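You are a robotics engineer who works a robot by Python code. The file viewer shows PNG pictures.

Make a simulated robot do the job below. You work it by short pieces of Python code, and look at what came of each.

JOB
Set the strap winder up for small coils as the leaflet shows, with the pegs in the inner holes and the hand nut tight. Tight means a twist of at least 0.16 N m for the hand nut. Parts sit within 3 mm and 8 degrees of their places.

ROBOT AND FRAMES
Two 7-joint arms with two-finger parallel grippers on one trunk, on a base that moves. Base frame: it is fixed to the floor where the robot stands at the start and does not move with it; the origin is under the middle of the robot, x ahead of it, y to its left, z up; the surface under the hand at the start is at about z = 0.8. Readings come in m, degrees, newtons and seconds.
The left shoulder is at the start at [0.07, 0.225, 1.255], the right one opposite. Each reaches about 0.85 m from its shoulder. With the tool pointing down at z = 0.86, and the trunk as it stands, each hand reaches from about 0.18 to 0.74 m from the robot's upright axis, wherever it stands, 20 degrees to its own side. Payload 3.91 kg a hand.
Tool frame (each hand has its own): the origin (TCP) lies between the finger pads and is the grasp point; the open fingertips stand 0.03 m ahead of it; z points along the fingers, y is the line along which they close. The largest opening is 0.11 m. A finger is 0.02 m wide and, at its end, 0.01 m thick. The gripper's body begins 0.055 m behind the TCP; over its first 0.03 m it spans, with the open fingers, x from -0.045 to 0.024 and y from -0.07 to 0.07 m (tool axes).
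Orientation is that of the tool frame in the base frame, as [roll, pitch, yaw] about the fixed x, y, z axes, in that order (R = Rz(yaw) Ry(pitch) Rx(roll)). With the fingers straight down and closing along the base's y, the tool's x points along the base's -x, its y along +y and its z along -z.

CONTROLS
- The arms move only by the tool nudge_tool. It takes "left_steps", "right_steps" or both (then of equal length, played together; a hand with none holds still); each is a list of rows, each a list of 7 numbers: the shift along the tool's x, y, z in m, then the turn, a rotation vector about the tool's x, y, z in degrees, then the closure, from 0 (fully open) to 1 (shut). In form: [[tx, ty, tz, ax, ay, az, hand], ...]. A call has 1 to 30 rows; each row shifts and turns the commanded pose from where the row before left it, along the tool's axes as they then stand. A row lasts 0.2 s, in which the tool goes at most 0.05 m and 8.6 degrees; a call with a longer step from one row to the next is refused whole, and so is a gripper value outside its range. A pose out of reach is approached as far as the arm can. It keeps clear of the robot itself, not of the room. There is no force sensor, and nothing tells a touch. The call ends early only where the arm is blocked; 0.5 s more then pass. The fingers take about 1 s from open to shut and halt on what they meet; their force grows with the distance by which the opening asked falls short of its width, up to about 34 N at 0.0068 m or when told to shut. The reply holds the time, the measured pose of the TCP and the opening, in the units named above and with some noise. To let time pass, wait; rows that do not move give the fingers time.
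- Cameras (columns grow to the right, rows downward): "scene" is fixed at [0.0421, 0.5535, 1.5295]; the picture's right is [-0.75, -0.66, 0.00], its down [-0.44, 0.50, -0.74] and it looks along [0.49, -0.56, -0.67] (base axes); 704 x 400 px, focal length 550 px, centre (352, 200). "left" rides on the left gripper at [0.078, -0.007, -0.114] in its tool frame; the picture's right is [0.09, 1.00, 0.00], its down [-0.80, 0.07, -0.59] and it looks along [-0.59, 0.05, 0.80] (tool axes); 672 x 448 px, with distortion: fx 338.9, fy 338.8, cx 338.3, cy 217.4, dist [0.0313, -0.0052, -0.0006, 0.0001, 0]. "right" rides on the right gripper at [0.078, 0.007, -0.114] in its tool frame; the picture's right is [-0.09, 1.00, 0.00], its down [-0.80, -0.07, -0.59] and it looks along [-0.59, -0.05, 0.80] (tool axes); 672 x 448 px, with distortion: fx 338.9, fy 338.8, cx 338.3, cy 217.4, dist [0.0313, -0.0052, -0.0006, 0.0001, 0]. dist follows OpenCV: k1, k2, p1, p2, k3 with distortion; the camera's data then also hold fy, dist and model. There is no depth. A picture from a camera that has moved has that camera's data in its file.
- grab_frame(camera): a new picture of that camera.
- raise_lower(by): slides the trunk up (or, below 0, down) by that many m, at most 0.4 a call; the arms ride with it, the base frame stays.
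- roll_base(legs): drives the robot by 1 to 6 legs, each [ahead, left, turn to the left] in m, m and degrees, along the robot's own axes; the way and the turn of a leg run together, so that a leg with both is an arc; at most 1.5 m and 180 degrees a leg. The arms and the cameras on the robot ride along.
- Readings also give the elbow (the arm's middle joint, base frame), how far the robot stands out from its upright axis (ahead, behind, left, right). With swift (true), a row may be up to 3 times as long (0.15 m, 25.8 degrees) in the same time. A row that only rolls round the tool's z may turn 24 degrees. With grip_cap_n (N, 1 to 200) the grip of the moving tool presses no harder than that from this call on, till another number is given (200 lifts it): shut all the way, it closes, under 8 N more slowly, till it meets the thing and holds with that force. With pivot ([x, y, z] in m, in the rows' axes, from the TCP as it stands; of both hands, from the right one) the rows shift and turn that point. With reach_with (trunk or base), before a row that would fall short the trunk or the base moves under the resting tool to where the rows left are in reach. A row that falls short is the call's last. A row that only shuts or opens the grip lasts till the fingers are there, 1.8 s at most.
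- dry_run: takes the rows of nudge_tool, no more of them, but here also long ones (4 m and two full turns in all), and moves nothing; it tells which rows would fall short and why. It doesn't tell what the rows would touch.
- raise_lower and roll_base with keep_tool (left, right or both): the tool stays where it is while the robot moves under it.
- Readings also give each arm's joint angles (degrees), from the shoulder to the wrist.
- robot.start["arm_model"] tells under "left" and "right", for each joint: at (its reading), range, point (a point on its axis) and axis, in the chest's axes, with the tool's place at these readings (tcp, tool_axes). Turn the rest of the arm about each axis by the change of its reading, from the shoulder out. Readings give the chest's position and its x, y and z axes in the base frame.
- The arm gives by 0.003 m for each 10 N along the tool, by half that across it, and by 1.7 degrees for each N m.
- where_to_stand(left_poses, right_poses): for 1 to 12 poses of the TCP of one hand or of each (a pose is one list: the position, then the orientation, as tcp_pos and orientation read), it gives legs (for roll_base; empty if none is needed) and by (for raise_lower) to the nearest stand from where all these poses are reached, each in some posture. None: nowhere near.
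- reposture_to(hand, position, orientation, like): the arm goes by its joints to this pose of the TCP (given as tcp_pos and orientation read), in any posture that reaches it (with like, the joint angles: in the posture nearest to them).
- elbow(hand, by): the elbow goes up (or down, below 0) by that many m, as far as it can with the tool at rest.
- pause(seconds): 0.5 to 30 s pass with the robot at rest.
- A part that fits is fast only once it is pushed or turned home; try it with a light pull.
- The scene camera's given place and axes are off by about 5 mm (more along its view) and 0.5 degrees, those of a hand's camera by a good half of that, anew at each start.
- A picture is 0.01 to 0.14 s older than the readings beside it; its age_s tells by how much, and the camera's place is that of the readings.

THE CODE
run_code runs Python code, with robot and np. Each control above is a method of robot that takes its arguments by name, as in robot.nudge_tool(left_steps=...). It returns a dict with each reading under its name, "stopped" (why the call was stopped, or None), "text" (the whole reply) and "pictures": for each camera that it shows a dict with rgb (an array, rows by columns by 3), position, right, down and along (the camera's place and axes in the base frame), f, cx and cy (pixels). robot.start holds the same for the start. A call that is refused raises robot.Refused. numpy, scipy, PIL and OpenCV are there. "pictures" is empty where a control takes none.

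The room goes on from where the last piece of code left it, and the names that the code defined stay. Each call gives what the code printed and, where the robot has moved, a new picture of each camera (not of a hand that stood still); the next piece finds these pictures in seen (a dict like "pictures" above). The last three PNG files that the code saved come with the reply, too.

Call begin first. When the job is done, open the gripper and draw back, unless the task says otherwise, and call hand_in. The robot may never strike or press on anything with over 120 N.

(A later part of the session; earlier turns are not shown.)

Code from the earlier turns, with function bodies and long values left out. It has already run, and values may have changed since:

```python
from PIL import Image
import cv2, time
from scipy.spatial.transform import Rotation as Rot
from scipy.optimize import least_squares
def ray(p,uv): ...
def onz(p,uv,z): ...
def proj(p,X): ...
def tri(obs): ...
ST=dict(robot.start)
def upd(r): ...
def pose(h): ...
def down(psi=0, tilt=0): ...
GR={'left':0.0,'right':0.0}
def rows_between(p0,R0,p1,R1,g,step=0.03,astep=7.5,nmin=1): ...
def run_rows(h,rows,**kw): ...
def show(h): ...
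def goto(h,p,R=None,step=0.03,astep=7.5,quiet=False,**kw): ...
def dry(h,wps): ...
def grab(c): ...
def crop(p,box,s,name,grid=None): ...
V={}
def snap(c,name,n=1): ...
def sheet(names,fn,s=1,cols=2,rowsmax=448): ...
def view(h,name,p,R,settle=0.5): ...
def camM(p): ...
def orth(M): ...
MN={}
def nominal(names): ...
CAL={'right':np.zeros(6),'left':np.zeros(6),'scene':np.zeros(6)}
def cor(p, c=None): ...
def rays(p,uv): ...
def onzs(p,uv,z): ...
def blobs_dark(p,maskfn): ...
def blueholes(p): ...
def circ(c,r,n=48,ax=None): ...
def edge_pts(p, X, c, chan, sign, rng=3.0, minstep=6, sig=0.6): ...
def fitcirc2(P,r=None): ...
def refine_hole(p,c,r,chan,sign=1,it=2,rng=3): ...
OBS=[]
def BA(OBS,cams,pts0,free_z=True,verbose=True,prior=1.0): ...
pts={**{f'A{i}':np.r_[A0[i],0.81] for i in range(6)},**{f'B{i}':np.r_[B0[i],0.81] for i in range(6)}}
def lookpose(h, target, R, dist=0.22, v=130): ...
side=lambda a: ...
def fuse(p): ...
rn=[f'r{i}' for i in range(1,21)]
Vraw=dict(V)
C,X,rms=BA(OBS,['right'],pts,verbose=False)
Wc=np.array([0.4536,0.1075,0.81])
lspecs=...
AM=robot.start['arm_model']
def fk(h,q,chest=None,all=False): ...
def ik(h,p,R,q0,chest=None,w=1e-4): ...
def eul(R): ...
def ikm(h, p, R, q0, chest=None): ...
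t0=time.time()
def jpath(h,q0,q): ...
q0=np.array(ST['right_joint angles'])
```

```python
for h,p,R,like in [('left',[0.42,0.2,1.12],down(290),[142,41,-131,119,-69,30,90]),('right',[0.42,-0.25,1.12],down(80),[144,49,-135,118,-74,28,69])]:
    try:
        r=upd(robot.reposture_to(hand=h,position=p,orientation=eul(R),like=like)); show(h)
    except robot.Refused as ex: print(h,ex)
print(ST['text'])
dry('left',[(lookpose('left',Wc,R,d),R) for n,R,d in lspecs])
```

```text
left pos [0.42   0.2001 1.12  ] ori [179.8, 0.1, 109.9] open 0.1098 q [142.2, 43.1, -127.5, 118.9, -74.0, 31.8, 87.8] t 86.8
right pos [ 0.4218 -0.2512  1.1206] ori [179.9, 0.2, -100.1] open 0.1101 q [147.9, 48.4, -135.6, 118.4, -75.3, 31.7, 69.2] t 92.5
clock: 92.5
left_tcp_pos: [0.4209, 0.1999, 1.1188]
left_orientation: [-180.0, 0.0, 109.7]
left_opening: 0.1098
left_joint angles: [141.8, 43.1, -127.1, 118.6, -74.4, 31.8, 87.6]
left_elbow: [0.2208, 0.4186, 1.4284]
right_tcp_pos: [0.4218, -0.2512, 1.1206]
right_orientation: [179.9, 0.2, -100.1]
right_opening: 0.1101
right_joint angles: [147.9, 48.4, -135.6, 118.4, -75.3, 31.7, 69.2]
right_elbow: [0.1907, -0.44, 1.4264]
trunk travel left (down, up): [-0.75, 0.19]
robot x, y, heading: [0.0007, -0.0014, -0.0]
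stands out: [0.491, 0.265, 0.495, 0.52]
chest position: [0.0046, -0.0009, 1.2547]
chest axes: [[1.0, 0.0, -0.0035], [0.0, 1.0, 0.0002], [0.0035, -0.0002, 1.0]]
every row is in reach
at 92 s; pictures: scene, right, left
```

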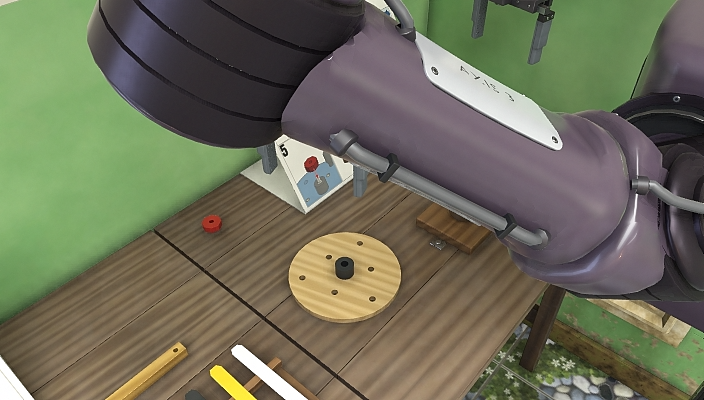

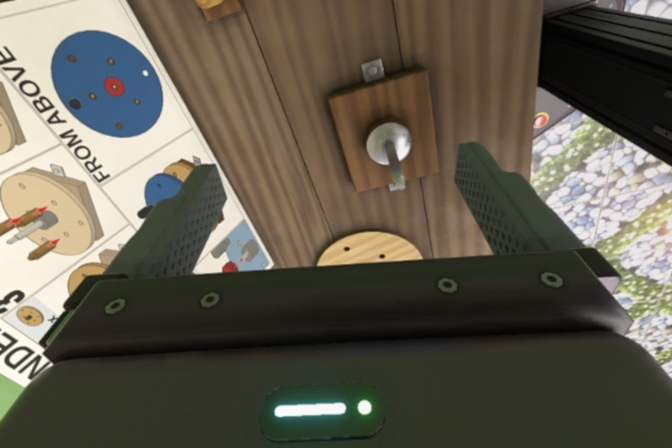

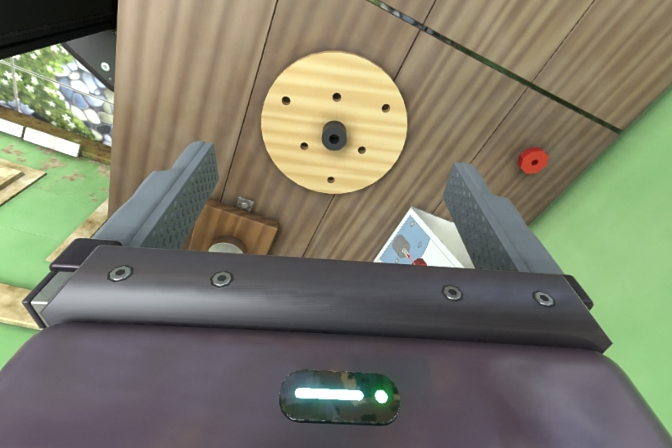

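```python
goto('left',(0.43,0.11,1.0),down(-30))
for n,R,d in lspecs:
    view('left',n,lookpose('left',Wc,R,d),R)
ln=[s[0] for s in lspecs]
sheet(ln[:9],'a.png',0.9,3,280)
print(nominal(ln),nominal(ln)[1].as_matrix(),MN['left'][1].as_matrix())
```

```text
left pos [0.4305 0.1091 1.0009] ori [179.9, -0.1, 150.4] open 0.1098 q [118.5, 28.6, -121.8, 113.2, -64.7, 16.2, 141.6] t 94.3
left pos [0.4301 0.1102 0.9465] ori [-179.9, -0.2, 170.1] open 0.1098 q [109.5, 28.2, -122.2, 110.4, -63.0, 8.4, 159.3] t 95.9
left pos [0.4268 0.1744 0.9402] ori [-156.2, 8.6, 161.8] open 0.1098 q [105.6, 59.9, -124.0, 114.7, -47.7, 13.6, 124.4] t 98.3
left pos [0.4285 0.0514 0.9442] ori [156.0, -8.4, 161.4] open 0.1098 q [109.9, -7.0, -126.3, 91.2, -77.6, 20.5, 158.9] t 100.8
left pos [0.4793 0.0943 0.9451] ori [-179.8, -22.3, 160.1] open 0.1098 q [105.8, 4.8, -130.7, 73.6, -73.8, 41.7, 131.0] t 102.7
left pos [0.4521 0.0859 0.947 ] ori [179.8, -20.0, 90.0] open 0.1098 q [115.6, -0.5, -132.6, 96.1, -66.7, 21.5, 87.4] t 106.1
left pos [0.4508 0.1835 0.9376] ori [179.7, 20.2, 89.9] open 0.1098 q [106.8, 54.5, -124.5, 110.0, -50.7, 13.7, 55.2] t 108.3
left pos [0.4743 0.1167 0.946 ] ori [-179.9, 0.1, 20.0] open 0.1098 q [111.4, 24.3, -126.6, 101.3, -59.7, 13.9, 4.4] t 111.2
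left pos [0.4532 0.112  0.9002] ori [-179.8, 0.0, 90.1] open 0.1098 q [98.5, 27.6, -118.4, 101.0, -64.6, 2.8, 72.3] t 114.5
left pos [0.3787 0.1328 0.925 ] ori [179.8, 25.1, 159.7] open 0.1098 q [93.8, 51.6, -115.5, 134.7, -57.1, -35.2, 143.7] t 117.4
left pos [0.45   0.1058 0.8995] ori [-179.8, 0.0, 170.0] open 0.1098 q [91.6, 29.9, -108.8, 100.6, -71.8, -1.9, 150.2] t 119.2
(array([ 0.0782, -0.0062, -0.1137]), Rotation.from_matrix(array([[ 0.0876, -0.8013, -0.5918],
                            [ 0.9962,  0.071 ,  0.0514],
                            [ 0.0009, -0.594 ,  0.8044]])), array([0.0006, 0.0007, 0.0008])) [[ 0.0876 -0.8013 -0.5918]
 [ 0.9962  0.071   0.0514]
 [ 0.0009 -0.594   0.8044]] [[ 0.0878 -0.8013 -0.5918]
 [ 0.9961  0.0704  0.0525]
 [-0.0004 -0.5941  0.8044]]
at 119 s; pictures: scene, left, a.png
```

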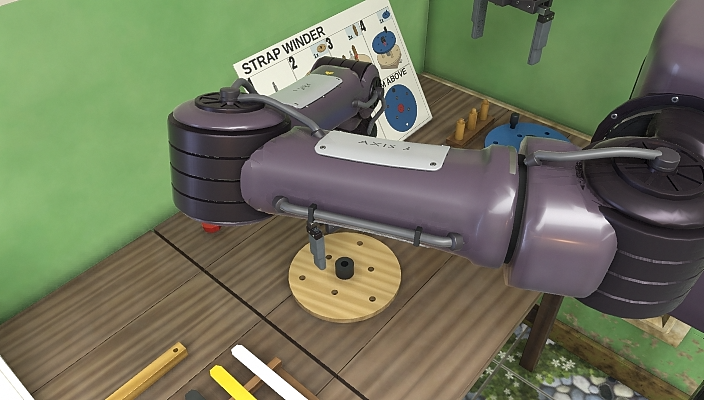

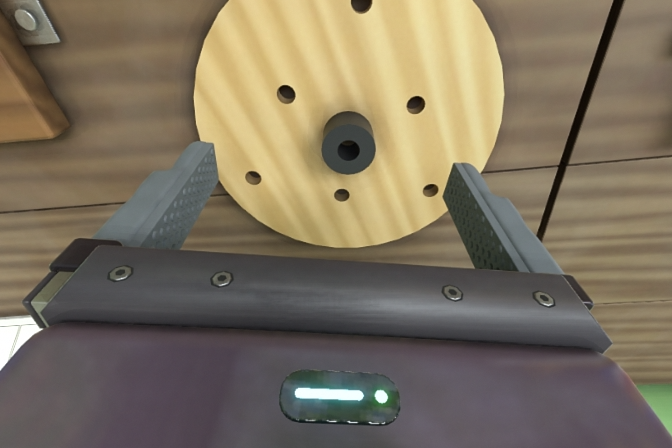

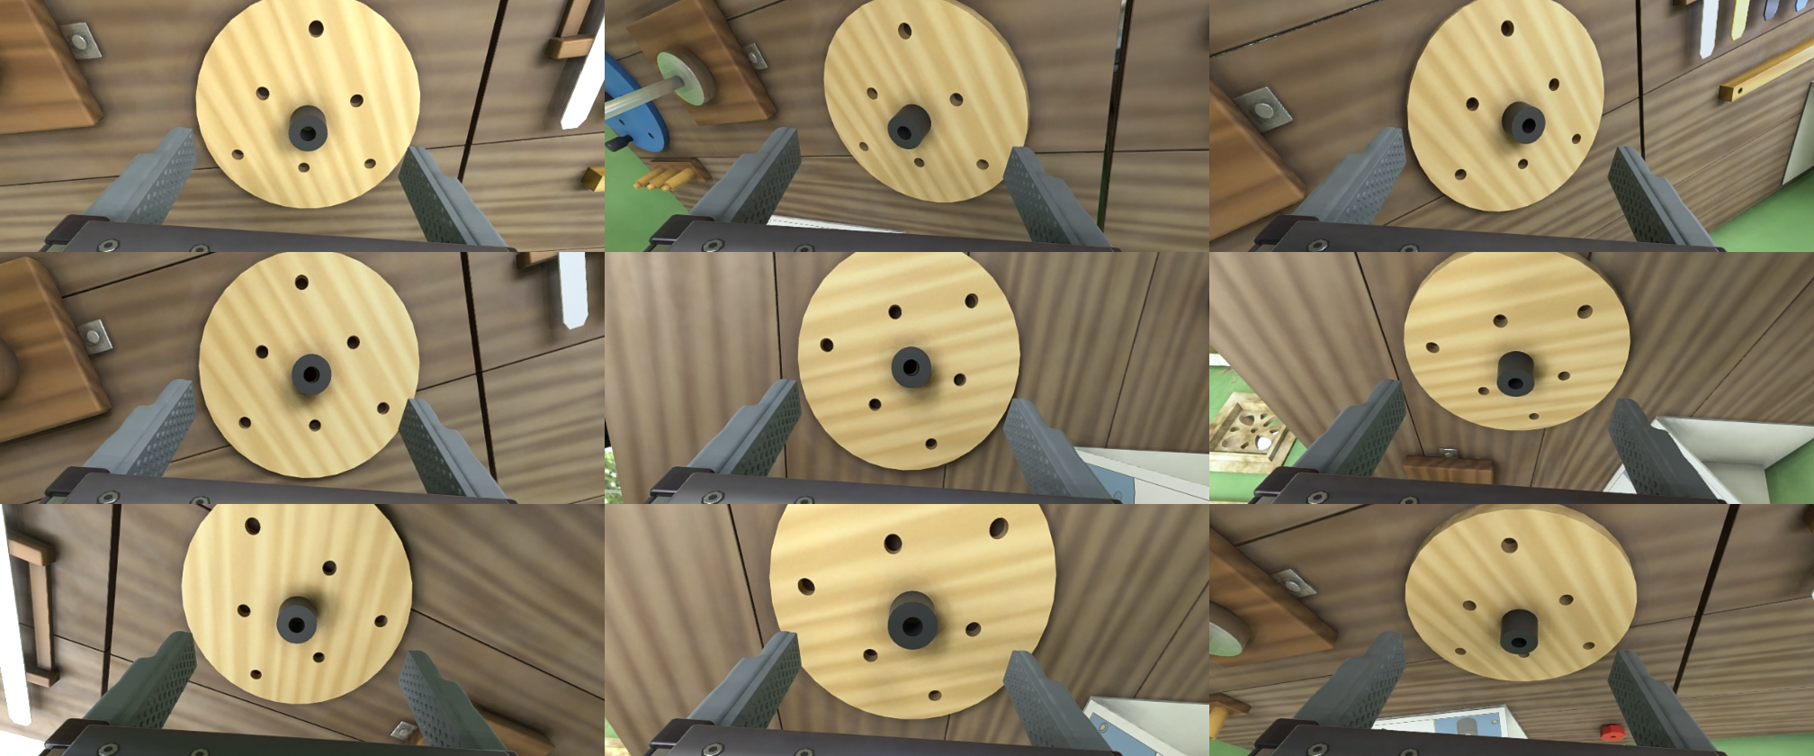

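```python
CAL['right']=C['right']
tn=np.array([0.0780,0.0066,-0.1136])
MN['right']=(tn,MN['right'][1],0); MN['left']=(tn*[1,-1,1],nominal(ln)[1],0)
for k in rn: V[k]=fuse(Vraw[k])
for k in ln: Vraw[k]=V[k]; V[k]=fuse(V[k])
def snap(c,name):
    p=dict(grab(c)); p['cam']=c
    if c!='scene': p['tcp'],p['R']=pose(c); Vraw[name]=p; p=fuse(p)
    V[name]=p; return p
W0=onzs(V['l10'],[(361,4),(286,94),(416,104),(253,178),(342,195),(431,190)],0.81)[0]; print(W0)
for k in ln:
    p=V[k]; ch=p['rgb'][...,0].astype(float)
    for i in range(6):
        o=refine_hole(p,W0[i],0.0052,ch,rng=4,it=3)
        if o and o[2]<0.00025 and 0.0045<o[1]<0.006: OBS.append((k,f'W{i}',o[3]))
pts.update({f'W{i}':W0[i] for i in range(6)})
C,X,rms=BA(OBS,['right','left'],pts); print(C,rms); print(X)
CAL.update(C)
for g,inn,out in (('W',[1,2,4],[0,3,5]),('B',[1,2,4],[0,3,5]),('A',[1,2,4],[0,3,5])):
    c=np.mean([X[g+str(i)] for i in range(6)],0); print(g,c,[ (round(np.linalg.norm((X[g+str(i)]-c)[:2]),4),round(np.degrees(np.arctan2(*(X[g+str(i)]-c)[1::-1])),1)) for i in inn+out])
goto('left',(0.42,0.08,0.97),down(300,10))
view('left','s1',(0.381,-0.045,0.95),down(270,35))
crop(V['s1'],(200,0,480,280),4,'a.png')
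```

```text
[[0.3886 0.1226 0.81  ]
 [0.429  0.0769 0.81  ]
 [0.4413 0.153  0.81  ]
 [0.4828 0.0443 0.81  ]
 [0.5015 0.1041 0.81  ]
 [0.5026 0.1665 0.81  ]]
l1 mean [ 0.28 -0.12] sd [0.15 0.14]
l10 mean [-0.2  -0.18] sd [0.06 0.07]
l2 mean [0.23 0.56] sd [0.13 0.04]
l3 mean [-0.28 -1.02] sd [0.15 0.22]
l4 mean [0.6  0.15] sd [0.06 0.15]
l5 mean [0.06 0.25] sd [0.07 0.09]
l6 mean [-0.13 -0.43] sd [0.05 0.11]
l8 mean [0.68 0.41] sd [0.19 0.06]
l9 mean [-0.82  0.6 ] sd [0.06 0.09]
r10 mean [0.6  0.24] sd [0.08 0.16]
r13 mean [-1.07  0.12] sd [0.12 0.1 ]
r14 mean [-0.37  0.12] sd [0.05 0.07]
r15 mean [-0.37  0.46] sd [0.2  0.11]
r16 mean [-0.03 -0.75] sd [0.05 0.09]
r17 mean [-0.25  0.12] sd [0.11 0.08]
r18 mean [ 0.04 -0.06] sd [0.06 0.13]
r19 mean [-0.18  0.44] sd [0.12 0.06]
r2 mean [ 0.66 -0.08] sd [0.24 0.09]
r20 mean [ 0.57 -1.1 ] sd [0.06 0.09]
r3 mean [-0.02  0.01] sd [0.07 0.03]
r5 mean [ 0.29 -0.14] sd [0.07 0.13]
r6 mean [-0.56  0.3 ] sd [0.06 0.11]
r7 mean [0.82 0.04] sd [0.19 0.07]
r8 mean [-0.56 -0.3 ] sd [0.17 0.13]
r9 mean [0.83 0.65] sd [0.07 0.07]
{'right': array([ 0.0002, -0.0008,  0.0004, -0.0007,  0.0041,  0.0011]), 'left': array([ 0.0012,  0.0019, -0.0046,  0.0028,  0.0037,  0.0019])} 0.49576483031599794
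{'A0': array([ 0.2877, -0.3458,  0.81  ]), 'A1': array([ 0.3065, -0.4058,  0.8095]), 'A2': array([ 0.3503, -0.3411,  0.8099]), 'A3': array([ 0.342 , -0.4576,  0.8098]), 'A4': array([ 0.3844, -0.4108,  0.81  ]), 'A5': array([ 0.4118, -0.3546,  0.8098]), 'B0': array([ 0.334 , -0.3679,  0.8103]), 'B1': array([ 0.3542, -0.4275,  0.8102]), 'B2': array([ 0.3966, -0.3622,  0.8101]), 'B3': array([ 0.3906, -0.4788,  0.8101]), 'B4': array([ 0.432 , -0.4315,  0.81  ]), 'B5': array([ 0.4584, -0.3743,  0.8097]), 'W0': array([0.3859, 0.1249, 0.8099]), 'W1': array([0.4286, 0.0781, 0.8103]), 'W2': array([0.4416, 0.1556, 0.8103]), 'W3': array([0.483 , 0.0451, 0.8103]), 'W4': array([0.5023, 0.1056, 0.8102]), 'W5': array([0.5036, 0.1692, 0.8104])}
W [0.4575 0.1131 0.8102] [(np.float64(0.0454), np.float64(-129.5)), (np.float64(0.0454), np.float64(110.6)), (np.float64(0.0455), np.float64(-9.5)), (np.float64(0.0726), np.float64(170.6)), (np.float64(0.0726), np.float64(-69.5)), (np.float64(0.0726), np.float64(50.6))]
B [ 0.3943 -0.407   0.8101] [(np.float64(0.045), np.float64(-153.0)), (np.float64(0.0449), np.float64(87.1)), (np.float64(0.045), np.float64(-33.0)), (np.float64(0.0719), np.float64(147.0)), (np.float64(0.0719), np.float64(-93.0)), (np.float64(0.072), np.float64(27.0))]
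A [ 0.3471 -0.386   0.8098] [(np.float64(0.0452), np.float64(-153.9)), (np.float64(0.045), np.float64(85.9)), (np.float64(0.0448), np.float64(-33.7)), (np.float64(0.0717), np.float64(146.0)), (np.float64(0.0719), np.float64(-94.1)), (np.float64(0.0719), np.float64(25.9))]
left pos [0.4204 0.0799 0.9712] ori [-180.0, 9.8, 119.8] open 0.1098 q [102.0, 36.5, -108.0, 117.1, -66.6, 0.1, 109.7] t 121.0
left pos [ 0.3827 -0.0449  0.9498] ori [180.0, 35.0, 90.2] open 0.1098 q [89.8, 34.4, -107.7, 116.8, -39.4, -1.9, 78.2] t 123.1
at 123 s; pictures: scene, left, a.png
```

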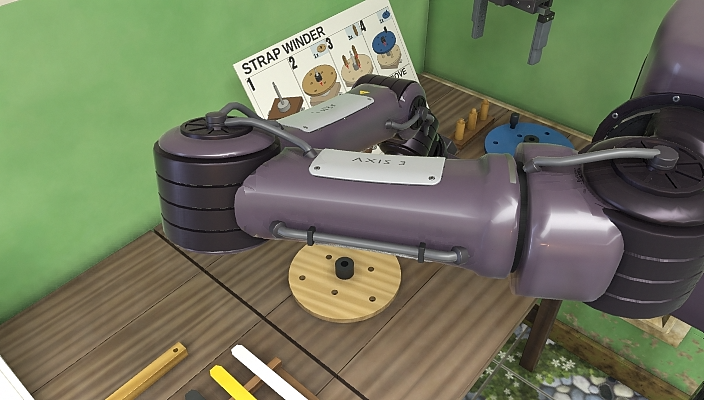

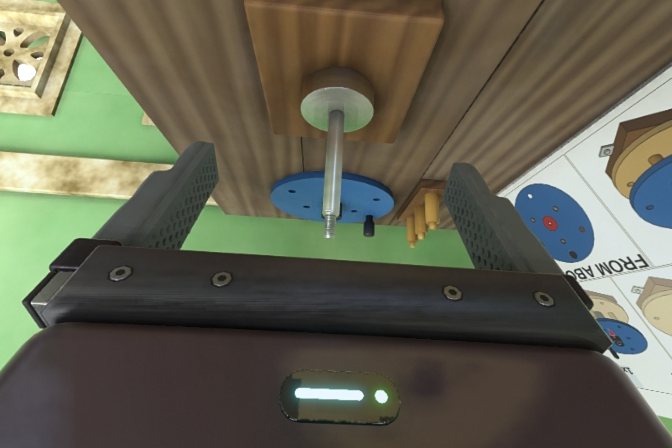

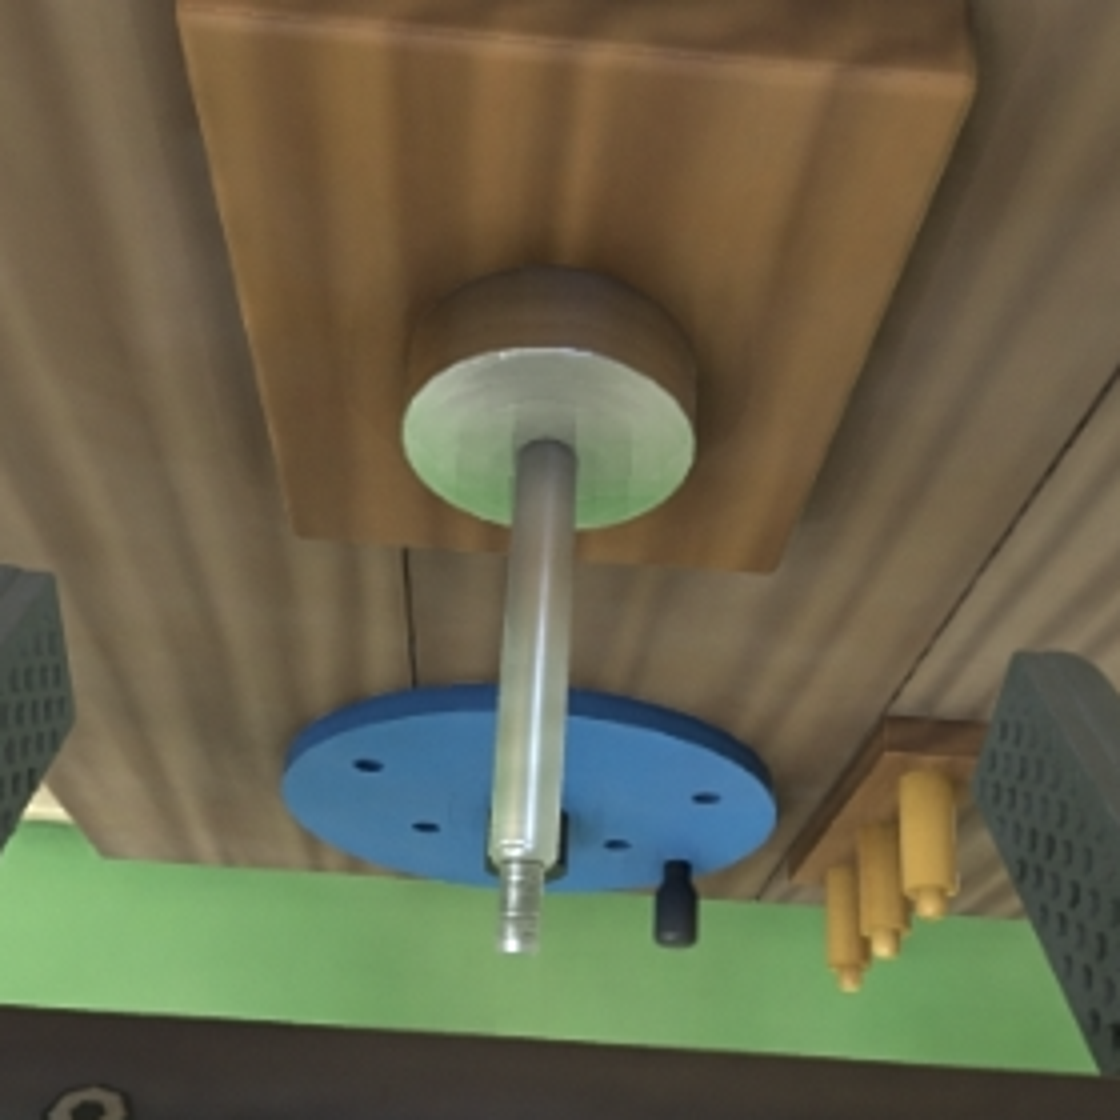

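```python
ANG=np.array([0,60,-60,120,180,-120.]); RAD=np.array([0.072,0.045,0.045,0.072,0.045,0.072])
def holes(c,th,z):  # th: angle of outer hole 0
    a=np.radians(th+ANG); return np.c_[c[0]+RAD*np.cos(a),c[1]+RAD*np.sin(a),np.full(6,z)]
def add_obs(k,g,H,chan,rng=3):
    p=cor(V[k]); ch=V[k]['rgb'][...,chan].astype(float); out=[]
    for i in range(6):
        o=refine_hole(p,H[i],0.0052,ch,rng=rng,it=3)
        if o and o[2]<0.00025 and 0.0045<o[1]<0.006: out.append((k,f'{g}{i}',o[3]))
    return out
OBS=[o for o in OBS if o[1][0]!='W']
for k in ln: OBS+=add_obs(k,'W',np.array([X[f'W{i}'] for i in range(6)]),0)
print(len(OBS),set(o[0] for o in OBS))
def BA2(OBS,D0):
    gs=sorted(D0); views=sorted(set(o[0] for o in OBS))
    def res(x):
        C={'right':x[:6],'left':x[6:12]}; z=x[12]; D={g:holes(x[13+3*i:15+3*i],x[15+3*i]*1000,z) for i,g in enumerate(gs)}
        off=x[13+3*len(gs):].reshape(-1,6); r=[]
        for j,k in enumerate(views):
            p=cor(V[k],C[V[k]['cam']]+off[j]); oo=[o for o in OBS if o[0]==k]
            r+=list(((proj(p,np.array([D[o[1][0]][int(o[1][1])] for o in oo]))-np.array([o[2] for o in oo]))/0.1).ravel())
        r+=list((off[:,:3]/0.00037).ravel())+list((off[:,3:]/0.0008).ravel())
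        for c in C: r+=list(C[c][:3]/0.003)+list(C[c][3:]/0.005)
        return np.array(r)
    x0=np.r_[CAL['right'],CAL['left'],0.81,np.concatenate([[D0[g][0],D0[g][1],D0[g][2]/1000] for g in gs]),np.zeros(6*len(views))]
    s=least_squares(res,x0,x_scale=0.001,loss='soft_l1',f_scale=2)
    cov=np.linalg.inv(s.jac.T@s.jac); print('sd',np.sqrt(np.diag(cov))[:13]*1000,'chi',np.sqrt((s.fun**2).mean()))
    x=s.x; return {'right':x[:6],'left':x[6:12]},x[12],{g:(x[13+3*i],x[14+3*i],x[15+3*i]*1000) for i,g in enumerate(gs)}
C,zt,D=BA2(OBS,{'A':(0.3471,-0.386,146),'B':(0.3943,-0.407,147),'W':(0.4575,0.1131,170.6)})
print(C,zt,D); CAL.update(C)
```

```text
137 {'r19', 'r2', 'r17', 'r3', 'l3', 'l9', 'r13', 'l6', 'l7', 'r9', 'l1', 'l5', 'r20', 'r5', 'r7', 'l4', 'r6', 'l8', 'r18', 'l2', 'r10', 'r8', 'l10', 'r15', 'r14', 'r16'}
sd [0.291  0.2765 0.2688 0.6278 1.1451 1.1178 0.327  0.301  0.2814 0.6826 1.367  1.5195 0.3099] chi 0.47179927488937157
{'right': array([ 0.0001, -0.0011, -0.0003, -0.0027,  0.0043,  0.0007]), 'left': array([ 0.0017,  0.0008, -0.0022,  0.0011,  0.0024,  0.001 ])} 0.8101250822027101 {'A': (np.float64(0.3472159774313132), np.float64(-0.3860581504287833), np.float64(145.9681804397142)), 'B': (np.float64(0.3942784138509659), np.float64(-0.4071426834838739), np.float64(147.01896672180973)), 'W': (np.float64(0.45745625108497834), np.float64(0.11315954150810725), np.float64(170.5848295544692))}
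at 123 s; pictures: none, as the robot has not moved
```

```python
def cp(k): return cor(V[k])
def gray(k): return V[k]['rgb'].astype(float).mean(2)
def fit_circle_mv(keys,c,r,chan=None,sign=0,rng=3,it=3,minstep=4,fixz=False,fixr=False,amask=None):
    c=np.array(c,float)
    for i in range(it):
        E=[]
        for k in keys:
            p=cp(k); ch=gray(k) if chan is None else chan(V[k]['rgb'].astype(float))
            e,ok,st=edge_pts(p,circ(c,r,72),c,ch,sign,rng if i==0 else 2,minstep)
            if amask is not None: ok&=amask(p,c,circ(c,r,72))
            E.append((p,e[ok]))
        def f(x):
            return np.concatenate([np.linalg.norm(onzs(p,e,c[2] if fixz else x[2])[0][:,:2]-x[:2],axis=1)-(r if fixr else x[3]) for p,e in E if len(e)])
        s=least_squares(f,np.r_[c,r],loss='cauchy',f_scale=0.0003,x_scale=0.001)
        c=np.r_[s.x[:2],c[2] if fixz else s.x[2]]; r=r if fixr else s.x[3]
    return c,r,np.median(np.abs(s.fun)),[len(e) for p,e in E]
from PIL import ImageDraw
def overlay(k,curves,box=None,s=5,pad=25,pts_=None):
    p=cp(k); uvs=[proj(p,X) for X in curves]
    if box is None:
        a=np.concatenate(uvs); box=(int(a[:,0].min()-pad),int(a[:,1].min()-pad),int(a[:,0].max()+pad),int(a[:,1].max()+pad))
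    im=Image.fromarray(V[k]['rgb']).crop(box); im=im.resize((im.width*s,im.height*s),Image.BICUBIC); d=ImageDraw.Draw(im)
    for uv in uvs:
        for u,v in uv:
            x,y=(u+0.5-box[0])*s,(v+0.5-box[1])*s; d.ellipse((x-1.2,y-1.2,x+1.2,y+1.2),fill=(255,0,255))
    return im
def hcat(ims,fn):
    W=sum(i.width for i in ims);H=max(i.height for i in ims); o=Image.new('RGB',(W,H)); x=0
    for i in ims: o.paste(i,(x,0)); x+=i.width
    o.save(fn)
c0,_=tri([(cp('s1'),(337,108.5)),(cp('r3'),(474/1.3,(495-390)/1.3)),(cp('r4'),(349,138))]); print(c0,_)
print(fit_circle_mv(['s1','r3','r4'],c0,0.028,sign=-1,rng=4))
print('tip',tri([(cp('s1'),(329.5,237)),(cp('r3'),(488/1.3,(553-390)/1.3)),(cp('r4'),(352,195))]))
print('wood hub',fit_circle_mv(['l1','l2','l3','l4','l5','l8','l10'],[*D['W'][:2],0.835],0.0155,sign=0,rng=4))
print('wood bore',fit_circle_mv(['l1','l2','l3','l4','l5','l8','l10'],[*D['W'][:2],0.835],0.0065,sign=1,rng=3,minstep=2))
print('blue hub',fit_circle_mv(['r9','r13','r14','r15','r16','r17','r19'],[*D['B'][:2],0.831],0.0165,sign=0,rng=4))
print('blue bore',fit_circle_mv(['r9','r13','r14','r15','r16','r17','r19'],[*D['B'][:2],0.831],0.0065,sign=1,rng=3,minstep=2))
print('wood rim',fit_circle_mv(['l1','l4','l5','l8','l10'],[*D['W'][:2],0.81],0.095,sign=-1,rng=5,fixz=True))
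```

```text
[ 0.3834 -0.1347  0.8357] [array([-1.8, -0.3]), array([0.5, 0.9]), array([-0.8, -0.3])]
(array([ 0.3837, -0.1353,  0.8383]), np.float64(0.027945572244943255), np.float64(0.00034074906764702817), [67, 69, 67])
tip (array([ 0.3836, -0.1358,  0.9381]), [array([-1.9, -0.6]), array([0.2, 1.5]), array([-0.7,  0. ])])
wood hub (array([0.4574, 0.1132, 0.832 ]), np.float64(0.015904107025164302), np.float64(0.0002487127904856716), [58, 48, 64, 62, 68, 72, 61])
wood bore (array([0.4574, 0.1131, 0.8321]), np.float64(0.006438539671259565), np.float64(0.00023940449848230266), [72, 72, 72, 69, 72, 72, 72])
blue hub (array([ 0.3943, -0.407 ,  0.8315]), np.float64(0.015954030602235058), np.float64(0.00028198520952552736), [60, 54, 69, 61, 58, 50, 67])
blue bore (array([ 0.3942, -0.407 ,  0.8317]), np.float64(0.006291791510659159), np.float64(0.00024414301728150484), [72, 72, 72, 72, 47, 64, 72])
wood rim (array([0.4575, 0.1131, 0.81  ]), np.float64(0.09493259522915533), np.float64(0.0002441752782601919), [63, 62, 61, 48, 51])
at 123 s; pictures: none, as the robot has not moved
```

```python
def intool(k,uv,axis,val):
    p=cp(k); o=p['R'].inv().apply(p['position']-p['tcp']); d=p['R'].inv().apply(rays(p,uv))
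    return o+d*((val-o[axis])/d[:,axis])[:,None]
print(intool('l10',[(213,144),(217,178)],1,-0.0549),intool('l10',[(454,164),(443,196)],1,0.0549))
print(intool('r12',[(216,164),(227,198)],1,-0.055),intool('r12',[(460,145),(455,181)],1,0.055))
goto('right',(0.42,-0.36,1.10),down(80))
goto('left',(0.383,-0.06,1.01),down(280,10))
view('left','s2',(0.3836,-0.1355,1.0),down(299.5,0))
view('left','s3',(0.3836,-0.1355,1.0),down(350,0))
view('left','s4',(0.3836,-0.1355,1.0),down(220,0))
hcat([Image.fromarray(V[k]['rgb'][30:250,260:420]).resize((640,880),Image.BICUBIC) for k in ('s2','s3','s4')],'a.png')
```

```text
[[ 0.0102 -0.0549  0.0264]
 [-0.0066 -0.0549  0.0253]] [[ 0.0105  0.0549  0.0251]
 [-0.0074  0.0549  0.0257]]
[[ 0.0105 -0.055   0.0273]
 [-0.0078 -0.055   0.0267]] [[ 0.0111  0.055   0.0255]
 [-0.0071  0.055   0.0254]]
right pos [ 0.4201 -0.3591  1.0986] ori [180.0, -0.1, -99.9] open 0.1101 q [153.8, 61.1, -147.6, 112.4, -82.2, 24.6, 48.5] t 125.1
left pos [ 0.382  -0.0598  1.0106] ori [-179.8, 9.9, 100.0] open 0.1098 q [104.3, 12.4, -100.8, 108.7, -68.5, 7.8, 107.5] t 126.5
left pos [ 0.3836 -0.1347  1.0011] ori [179.8, 0.2, 119.5] open 0.1098 q [108.6, -11.5, -105.7, 86.7, -71.4, 18.7, 128.4] t 128.3
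left pos [ 0.3837 -0.1371  0.9968] ori [179.9, 0.0, 170.1] open 0.1098 q [97.8, -10.3, -95.9, 82.8, -83.6, 8.3, 173.4] t 130.7
left pos [ 0.3834 -0.1349  1.0011] ori [179.7, 0.2, 40.0] open 0.1098 q [117.6, -13.5, -114.0, 89.8, -58.7, 26.5, 55.1] t 135.2
at 135 s; pictures: scene, right, left, a.png
```

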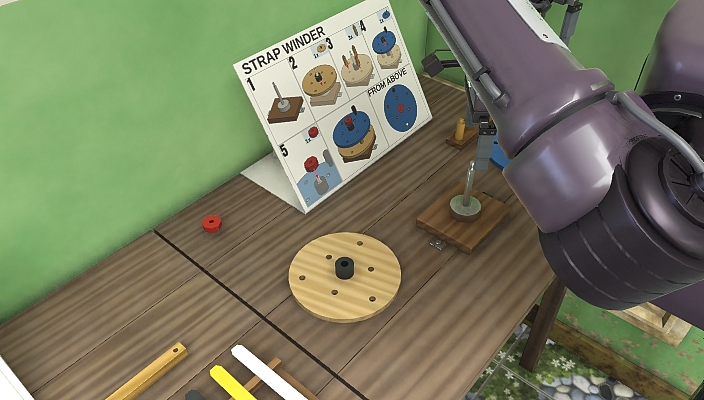

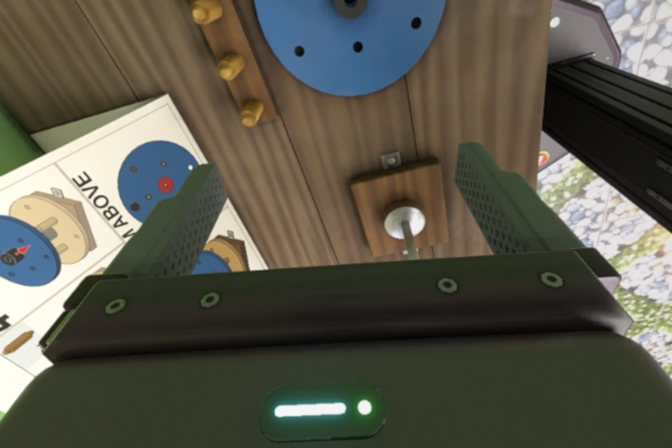

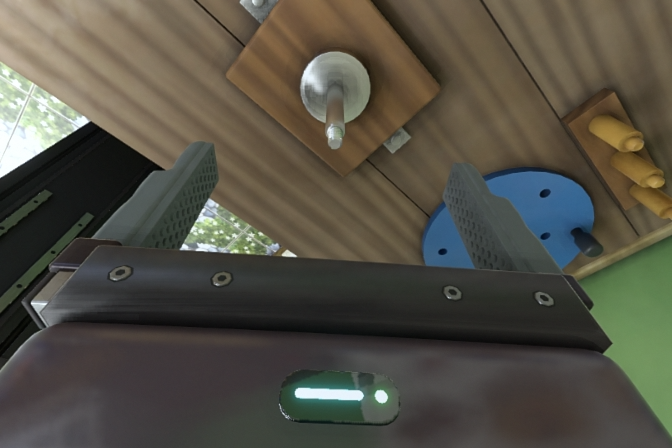

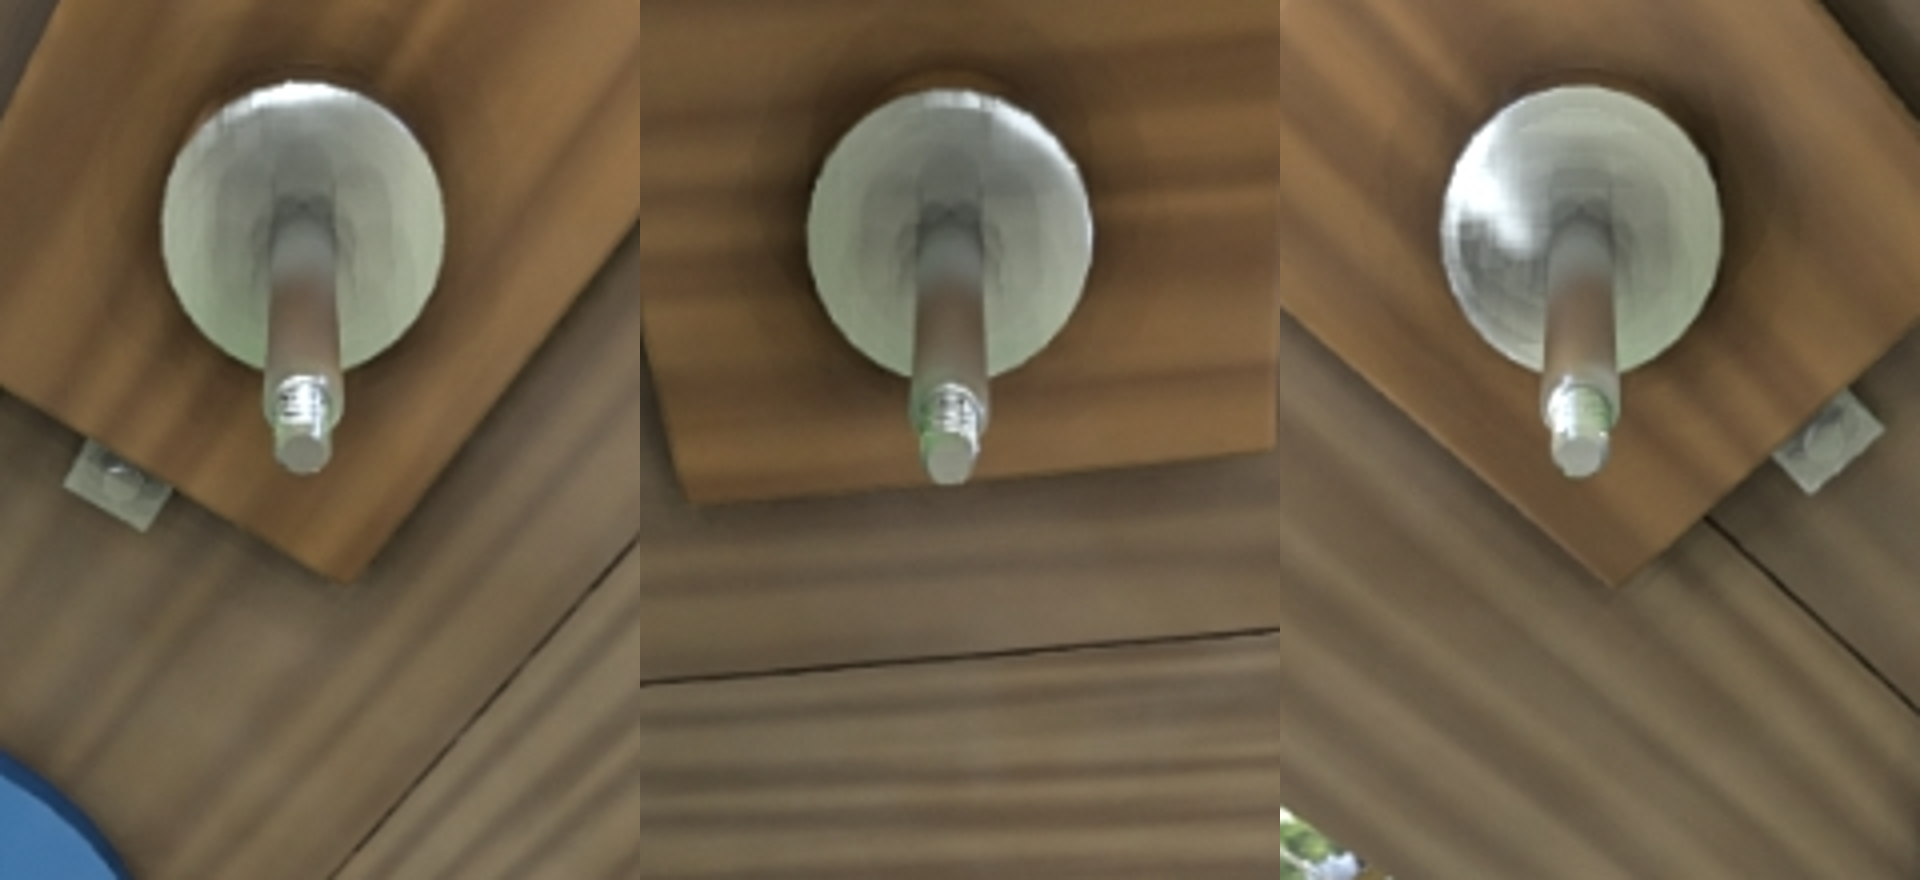

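```python
bluech=lambda im: im[...,2]
print(fit_circle_mv(['s1','s2','s3','s4','r3','r4'],[0.3837,-0.1353,0.838],0.028,chan=bluech,sign=-1,rng=3))
for k in ['s2','s3','s4','r3','r4']: print(k,fit_circle_mv([k],[0.3837,-0.1353,0.838],0.028,chan=bluech,sign=-1,rng=3,fixz=True))
cv=lambda x,y,x0: (260+(x-x0+0.5)/4-0.5,30+(y+0.5)/4-0.5)
print(tri([(cp('s2'),cv(301,453,0)),(cp('s3'),cv(948,463,640)),(cp('s4'),cv(1580,457,1280)),(cp('s1'),(329.5,237))]))
print('base corners',onzs(cp('s3'),[cv(692,502,640),cv(1275,447,640)],0.82)[0])
goto('left',(0.42,0.0,1.02),down(260))
goto('left',(0.4575,0.1132,0.97),down(290))
p=view('left','w1',(0.4575,0.1132,0.89),down(290))
def fit_disc(keys,c,th,z,chan,rng=4,freez=False):
    H=holes(c,th,z); obs=[]
    for k in keys: obs+=add_obs(k,'W',H,chan,rng)
    def f(x):
        H=holes(x[:2],x[2]*1000,x[3] if freez else z)
        return np.concatenate([proj(cp(o[0]),H[int(o[1][1])])[0]-o[2] for o in obs])
    s=least_squares(f,[c[0],c[1],th/1000,z],x_scale=0.001)
    return s.x[:2],s.x[2]*1000,s.x[3],len(obs),np.sqrt((s.fun**2).mean())
print(fit_disc(['w1'],D['W'][:2],D['W'][2],0.81,0))
```

```text
(array([ 0.3835, -0.1353,  0.8384]), np.float64(0.027926937321308302), np.float64(0.0002085207593652376), [67, 67, 67, 68, 69, 67])
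s2 (array([ 0.3836, -0.1352,  0.838 ]), np.float64(0.028051209627101715), np.float64(8.890342837118703e-05), [67])
s3 (array([ 0.3836, -0.1355,  0.838 ]), np.float64(0.02790929864529612), np.float64(8.70777601726519e-05), [66])
s4 (array([ 0.3832, -0.1353,  0.838 ]), np.float64(0.027938401140700255), np.float64(8.042229369646832e-05), [68])
r3 (array([ 0.3831, -0.1359,  0.838 ]), np.float64(0.02801419912399018), np.float64(8.801598520011278e-05), [69])
r4 (array([ 0.3836, -0.135 ,  0.838 ]), np.float64(0.02798118408163068), np.float64(8.931701205212514e-05), [67])
(array([ 0.3839, -0.1354,  0.9387]), [array([0.2, 0.2]), array([0.4, 0.1]), array([ 1.1, -1. ]), array([-1.6,  0.1])])
base corners [[ 0.4421 -0.2015  0.82  ]
 [ 0.4399 -0.0652  0.82  ]]
left pos [0.421  0.0014 1.0208] ori [-179.8, -0.2, 80.2] open 0.1098 q [118.0, 10.7, -114.7, 104.8, -65.0, 21.8, 83.0] t 136.8
left pos [0.4589 0.1146 0.9698] ori [179.7, 0.2, 109.9] open 0.1098 q [112.7, 27.4, -122.2, 106.2, -63.9, 13.0, 96.2] t 138.3
left pos [0.4561 0.1108 0.8896] ori [-180.0, -0.2, 109.9] open 0.1098 q [102.8, 24.0, -126.3, 100.9, -57.6, 5.8, 94.7] t 139.9
(array([0.4572, 0.1132]), np.float64(170.60639724307742), np.float64(0.81), 6, np.float64(0.05143672823767322))
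at 140 s; pictures: scene, left
```

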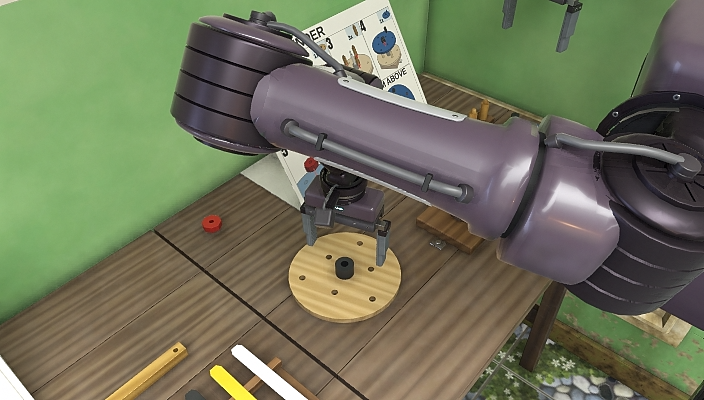

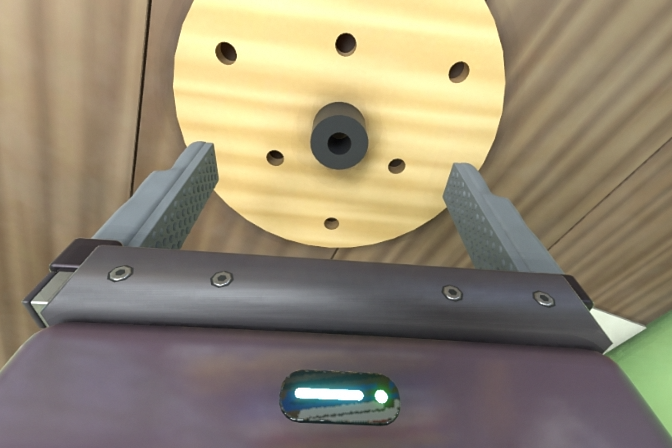

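```python
SP=np.array([0.3836,-0.1353])
def rel(h,dp,dR=None,step=0.02,astep=7.5,nmin=1,hold=1,**kw):
    p0,R0=pose(h); R1=R0 if dR is None else dR*R0
    rows=rows_between(p0,R0,p0+np.array(dp,float),R1,GR[h],step,astep,nmin)+[[0,0,0,0,0,0,GR[h]]]*hold
    return run_rows(h,rows,**kw)
def settle(h,name='tmp'):
    upd(robot.pause(seconds=0.5)); return snap(h,name)
def fine(h,p,R,n=2,tol=0.0006,name='tmp',step=0.02,verbose=True):
    p=np.array(p,float)
    for i in range(n+1):
        v=settle(h,name); e=p-v['tcp']; dR=R*v['R'].inv(); ea=np.degrees(dR.as_rotvec())
        if (np.abs(e).max()<tol and np.abs(ea).max()<0.2) or i==n: break
        rel(h,e,dR,step=step)
    if verbose: print('fine',h,'err mm',(e*1000).round(1),'deg',ea.round(2),'t',ST['clock'])
    return v
def grip(h,g,**kw):
    GR[h]=g; r=run_rows(h,[[0,0,0,0,0,0,g]]*2,**kw); upd(robot.pause(seconds=0.5)); print(h,'opening',ST[h+'_opening']); return r
grip('left',0.45)
Rg=down(290)
pg=np.r_[0.4574,0.1132,0.8475]-Rg.apply([0.0015,0,0])
fine('left',pg+[0,0,0.025],Rg,n=1)
v=fine('left',pg,Rg,n=2,name='w2')
print(fit_disc(['w2'],D['W'][:2],D['W'][2],0.81,0))
```

```text
left opening 0.0603
fine left err mm [-0.6  0.8 -0.7] deg [0.06 0.14 0.08] t 143.4
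fine left err mm [-0.5  0.9 -0.3] deg [0.08 0.06 0.09] t 146.5
(array([0.4577, 0.1123]), np.float64(170.63846298857993), np.float64(0.81), 3, np.float64(0.3536391197091833))
at 147 s; pictures: scene, left
```

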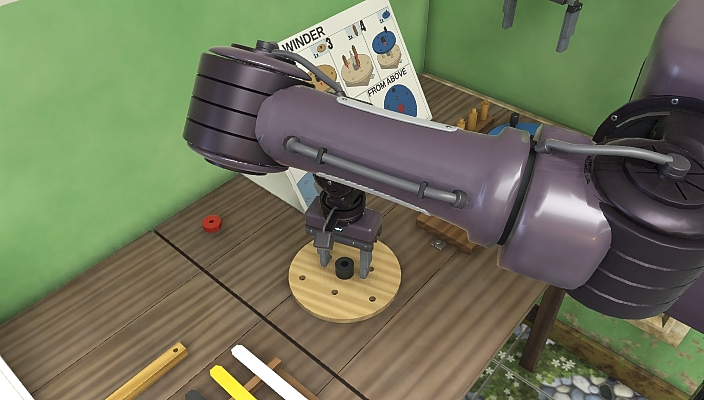

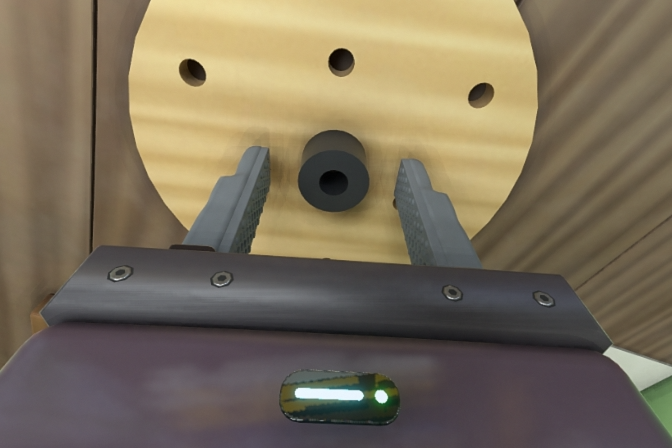

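```python
grip('left',1.0)
rel('left',[0,0,0.02],step=0.01)
rel('left',[0,0,0.05],step=0.02)
v=settle('left','w3'); show('left')
def toolcam(k):
    # the calibrated camera, in the tool frame (free of reading noise)
    p=dict(V[k]); t,Rm,_=MN[p['cam']]; M=Rm.as_matrix(); p['position']=t; p['right'],p['down'],p['along']=M[:,0],M[:,1],M[:,2]
    return cor(p)
def fit_disc6(p,img,c,Rd,chan,circles=None,it=3,rng=4,sg=-1,prior_tilt=None):
    # disc frame: origin at centre of top face, z up, x toward outer hole 0; p: camera (any frame)
    H=holes((0,0),0,0)
    cs=[(H[i],0.0052,36,1) for i in range(6)]+[(np.zeros(3),0.09485,120,sg),(np.array([0,0,0.022]),0.0064,36,1)]
    ch=img[...,chan].astype(float); c=np.array(c,float)
    for k in range(it):
        E=[]
        for j,(cc,r,n,s_) in enumerate(cs):
            Xc=circ(cc,r,n); e,ok,st=edge_pts(p,Rd.apply(Xc)+c,Rd.apply(cc)+c,ch if j<7 else img.astype(float).mean(2),s_,rng if k==0 else 2,3 if j<7 else 2)
            ok&=e[:,1]<238
            if j==6:
                o=Rd.inv().apply(p['position']-c); ok&=((Xc-o)[:,:2]*Xc[:,:2]).sum(1)>0.0005
            if j==6 or ok.sum()>0.8*n: E.append((j,rays(p,e[ok])))
        def f(x):
            R2=Rot.from_rotvec(x[3:6]*10)*Rd; o=R2.inv().apply(p['position']-c-x[:3]); out=[]
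            for j,d in E:
                if len(d)==0: continue
                d=R2.inv().apply(d); cc,r=cs[j][:2]; t=(cc[2]-o[2])/d[:,2]; P=o+d*t[:,None]
                out.append((np.linalg.norm(P[:,:2]-cc[:2],axis=1)-r-(x[6] if j<6 else x[7] if j==7 else 0))*(0.5 if j==6 else 1))
            out.append(x[6:8]*0.1)
            return np.concatenate(out)
        s=least_squares(f,np.zeros(8),loss='cauchy',f_scale=0.00015,x_scale=0.001)
        c=c+s.x[:3]; Rd=Rot.from_rotvec(s.x[3:6]*10)*Rd
    return c,Rd,np.median(np.abs(s.fun)),[(j,len(d)) for j,d in E]
def inhand(k,c_w,th,kref,chan,**kw):
    v0=V[kref]; c=v0['R'].inv().apply(np.array(c_w)-v0['tcp']); Rd=v0['R'].inv()*Rot.from_euler('z',th,degrees=True)
    o=fit_disc6(toolcam(k),V[k]['rgb'],c,Rd,chan,**kw); print(k,'c mm',(o[0]*1000).round(2),'axis',o[1].apply([0,0,1]),'eul',o[1].as_euler('xyz',degrees=True).round(2),o[2],o[3]); return o
o2=inhand('w2',[0.4574,0.1132,0.81],170.6,'w2',0)
o3=inhand('w3',[0.4574,0.1132,0.81],170.6,'w2',0)
```

```text
left opening 0.0315
left pos [0.4589 0.1108 0.9172] ori [-179.9, -0.2, 110.2] open 0.0315 q [105.4, 25.6, -123.8, 102.3, -60.9, 7.9, 94.8] t 150.9
w2 c mm [ 1.72 -0.19 37.23] axis [-0.0029  0.001  -1.    ] eul [179.89   0.13 -60.72] 2.5921406180504092e-05 [(0, 36), (2, 36), (5, 36), (6, 49), (7, 36)]
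w3 c mm [ 1.55  0.12 37.27] axis [ 0.0004 -0.0003 -1.    ] eul [-179.99   -0.02  -60.41] 3.242345478834396e-05 [(0, 36), (2, 36), (5, 36), (6, 52), (7, 36)]
at 151 s; pictures: scene, left
```

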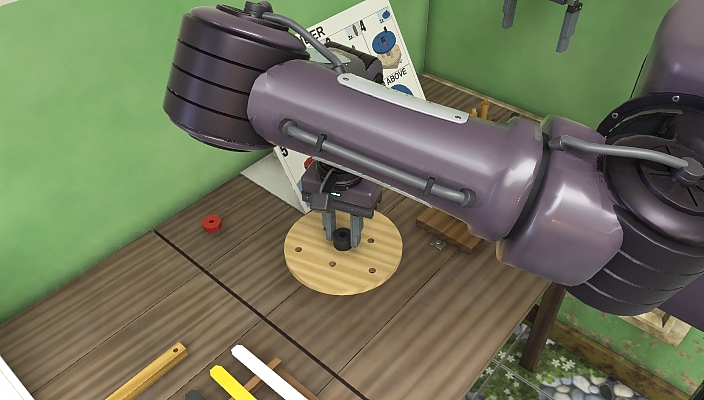

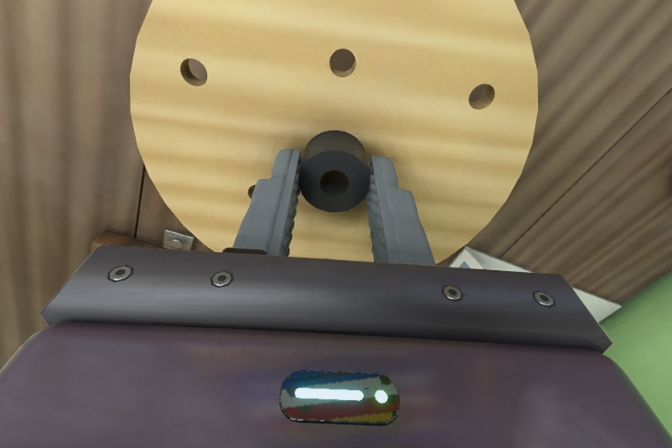

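```python
cW,RW=o3[0],o3[1]
def tool_for(c_t,Rd_t,c_w,th,):
    R=Rot.from_euler('z',th,degrees=True)*Rd_t.inv(); return np.array(c_w)-R.apply(c_t),R
pS,RS=tool_for(cW,RW,[*SP,0.8484],180.9); print(pS,eul(RS))
goto('left',(0.458,0.11,1.015),Rg)
goto('left',[pS[0],pS[1],1.015],RS,step=0.02)
d=dry('right',[((0.3836,-0.34,1.0),down(90,30)),((0.3836,-0.31,0.925),down(90,48))])
if 'every row' in d['text']:
    goto('right',(0.3836,-0.34,1.0),down(90,30)); goto('right',(0.3836,-0.31,0.925),down(90,48),step=0.02)
v=fine('left',[pS[0],pS[1],0.995],RS,n=2,name='w4')
o=inhand('w4',[0.4574,0.1132,0.81],170.6,'w2',0)
snap('right','o1')
overlay('o1',[circ([*SP,0.9387],0.004,12),circ([*SP,0.8384],0.028),circ(v['tcp']+v['R'].apply(cW+[0,0,0.01]),0.095,90),circ(v['tcp']+v['R'].apply(cW+[0,0,0.01]),0.0064,12)],s=5).save('a.png')
```

```text
[ 0.3843 -0.1367  0.8857] [-179.9849325475872, -0.023253521554556407, 120.49462518869437]
left pos [0.4572 0.1121 1.014 ] ori [180.0, 0.1, 109.8] open 0.0315 q [116.0, 29.2, -117.7, 107.4, -69.3, 17.0, 95.6] t 152.3
left pos [ 0.3864 -0.1362  1.0146] ori [180.0, 0.4, 120.7] open 0.0315 q [110.1, -11.2, -104.3, 86.3, -72.5, 20.4, 128.9] t 155.4
every row is in reach
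right pos [ 0.3824 -0.3392  1.0022] ori [-179.9, 30.0, -90.4] open 0.1101 q [138.8, 89.4, -141.6, 111.4, -74.9, 26.8, 25.0] t 156.9
right pos [ 0.3828 -0.31    0.9237] ori [179.6, 48.0, -90.1] open 0.1101 q [107.6, 84.7, -133.7, 102.9, -47.9, 41.4, 22.0] t 158.5
fine left err mm [ 1.2 -0.4  0.4] deg [ 0.21  0.15 -0.07] t 161.6
w4 c mm [ 1.55  0.12 37.29] axis [ 0.0006 -0.     -1.    ] eul [-179.97   -0.02  -60.4 ] 3.097250086783027e-05 [(0, 36), (2, 35), (5, 36), (6, 52), (7, 36)]
at 162 s; pictures: scene, right, left, a.png
```

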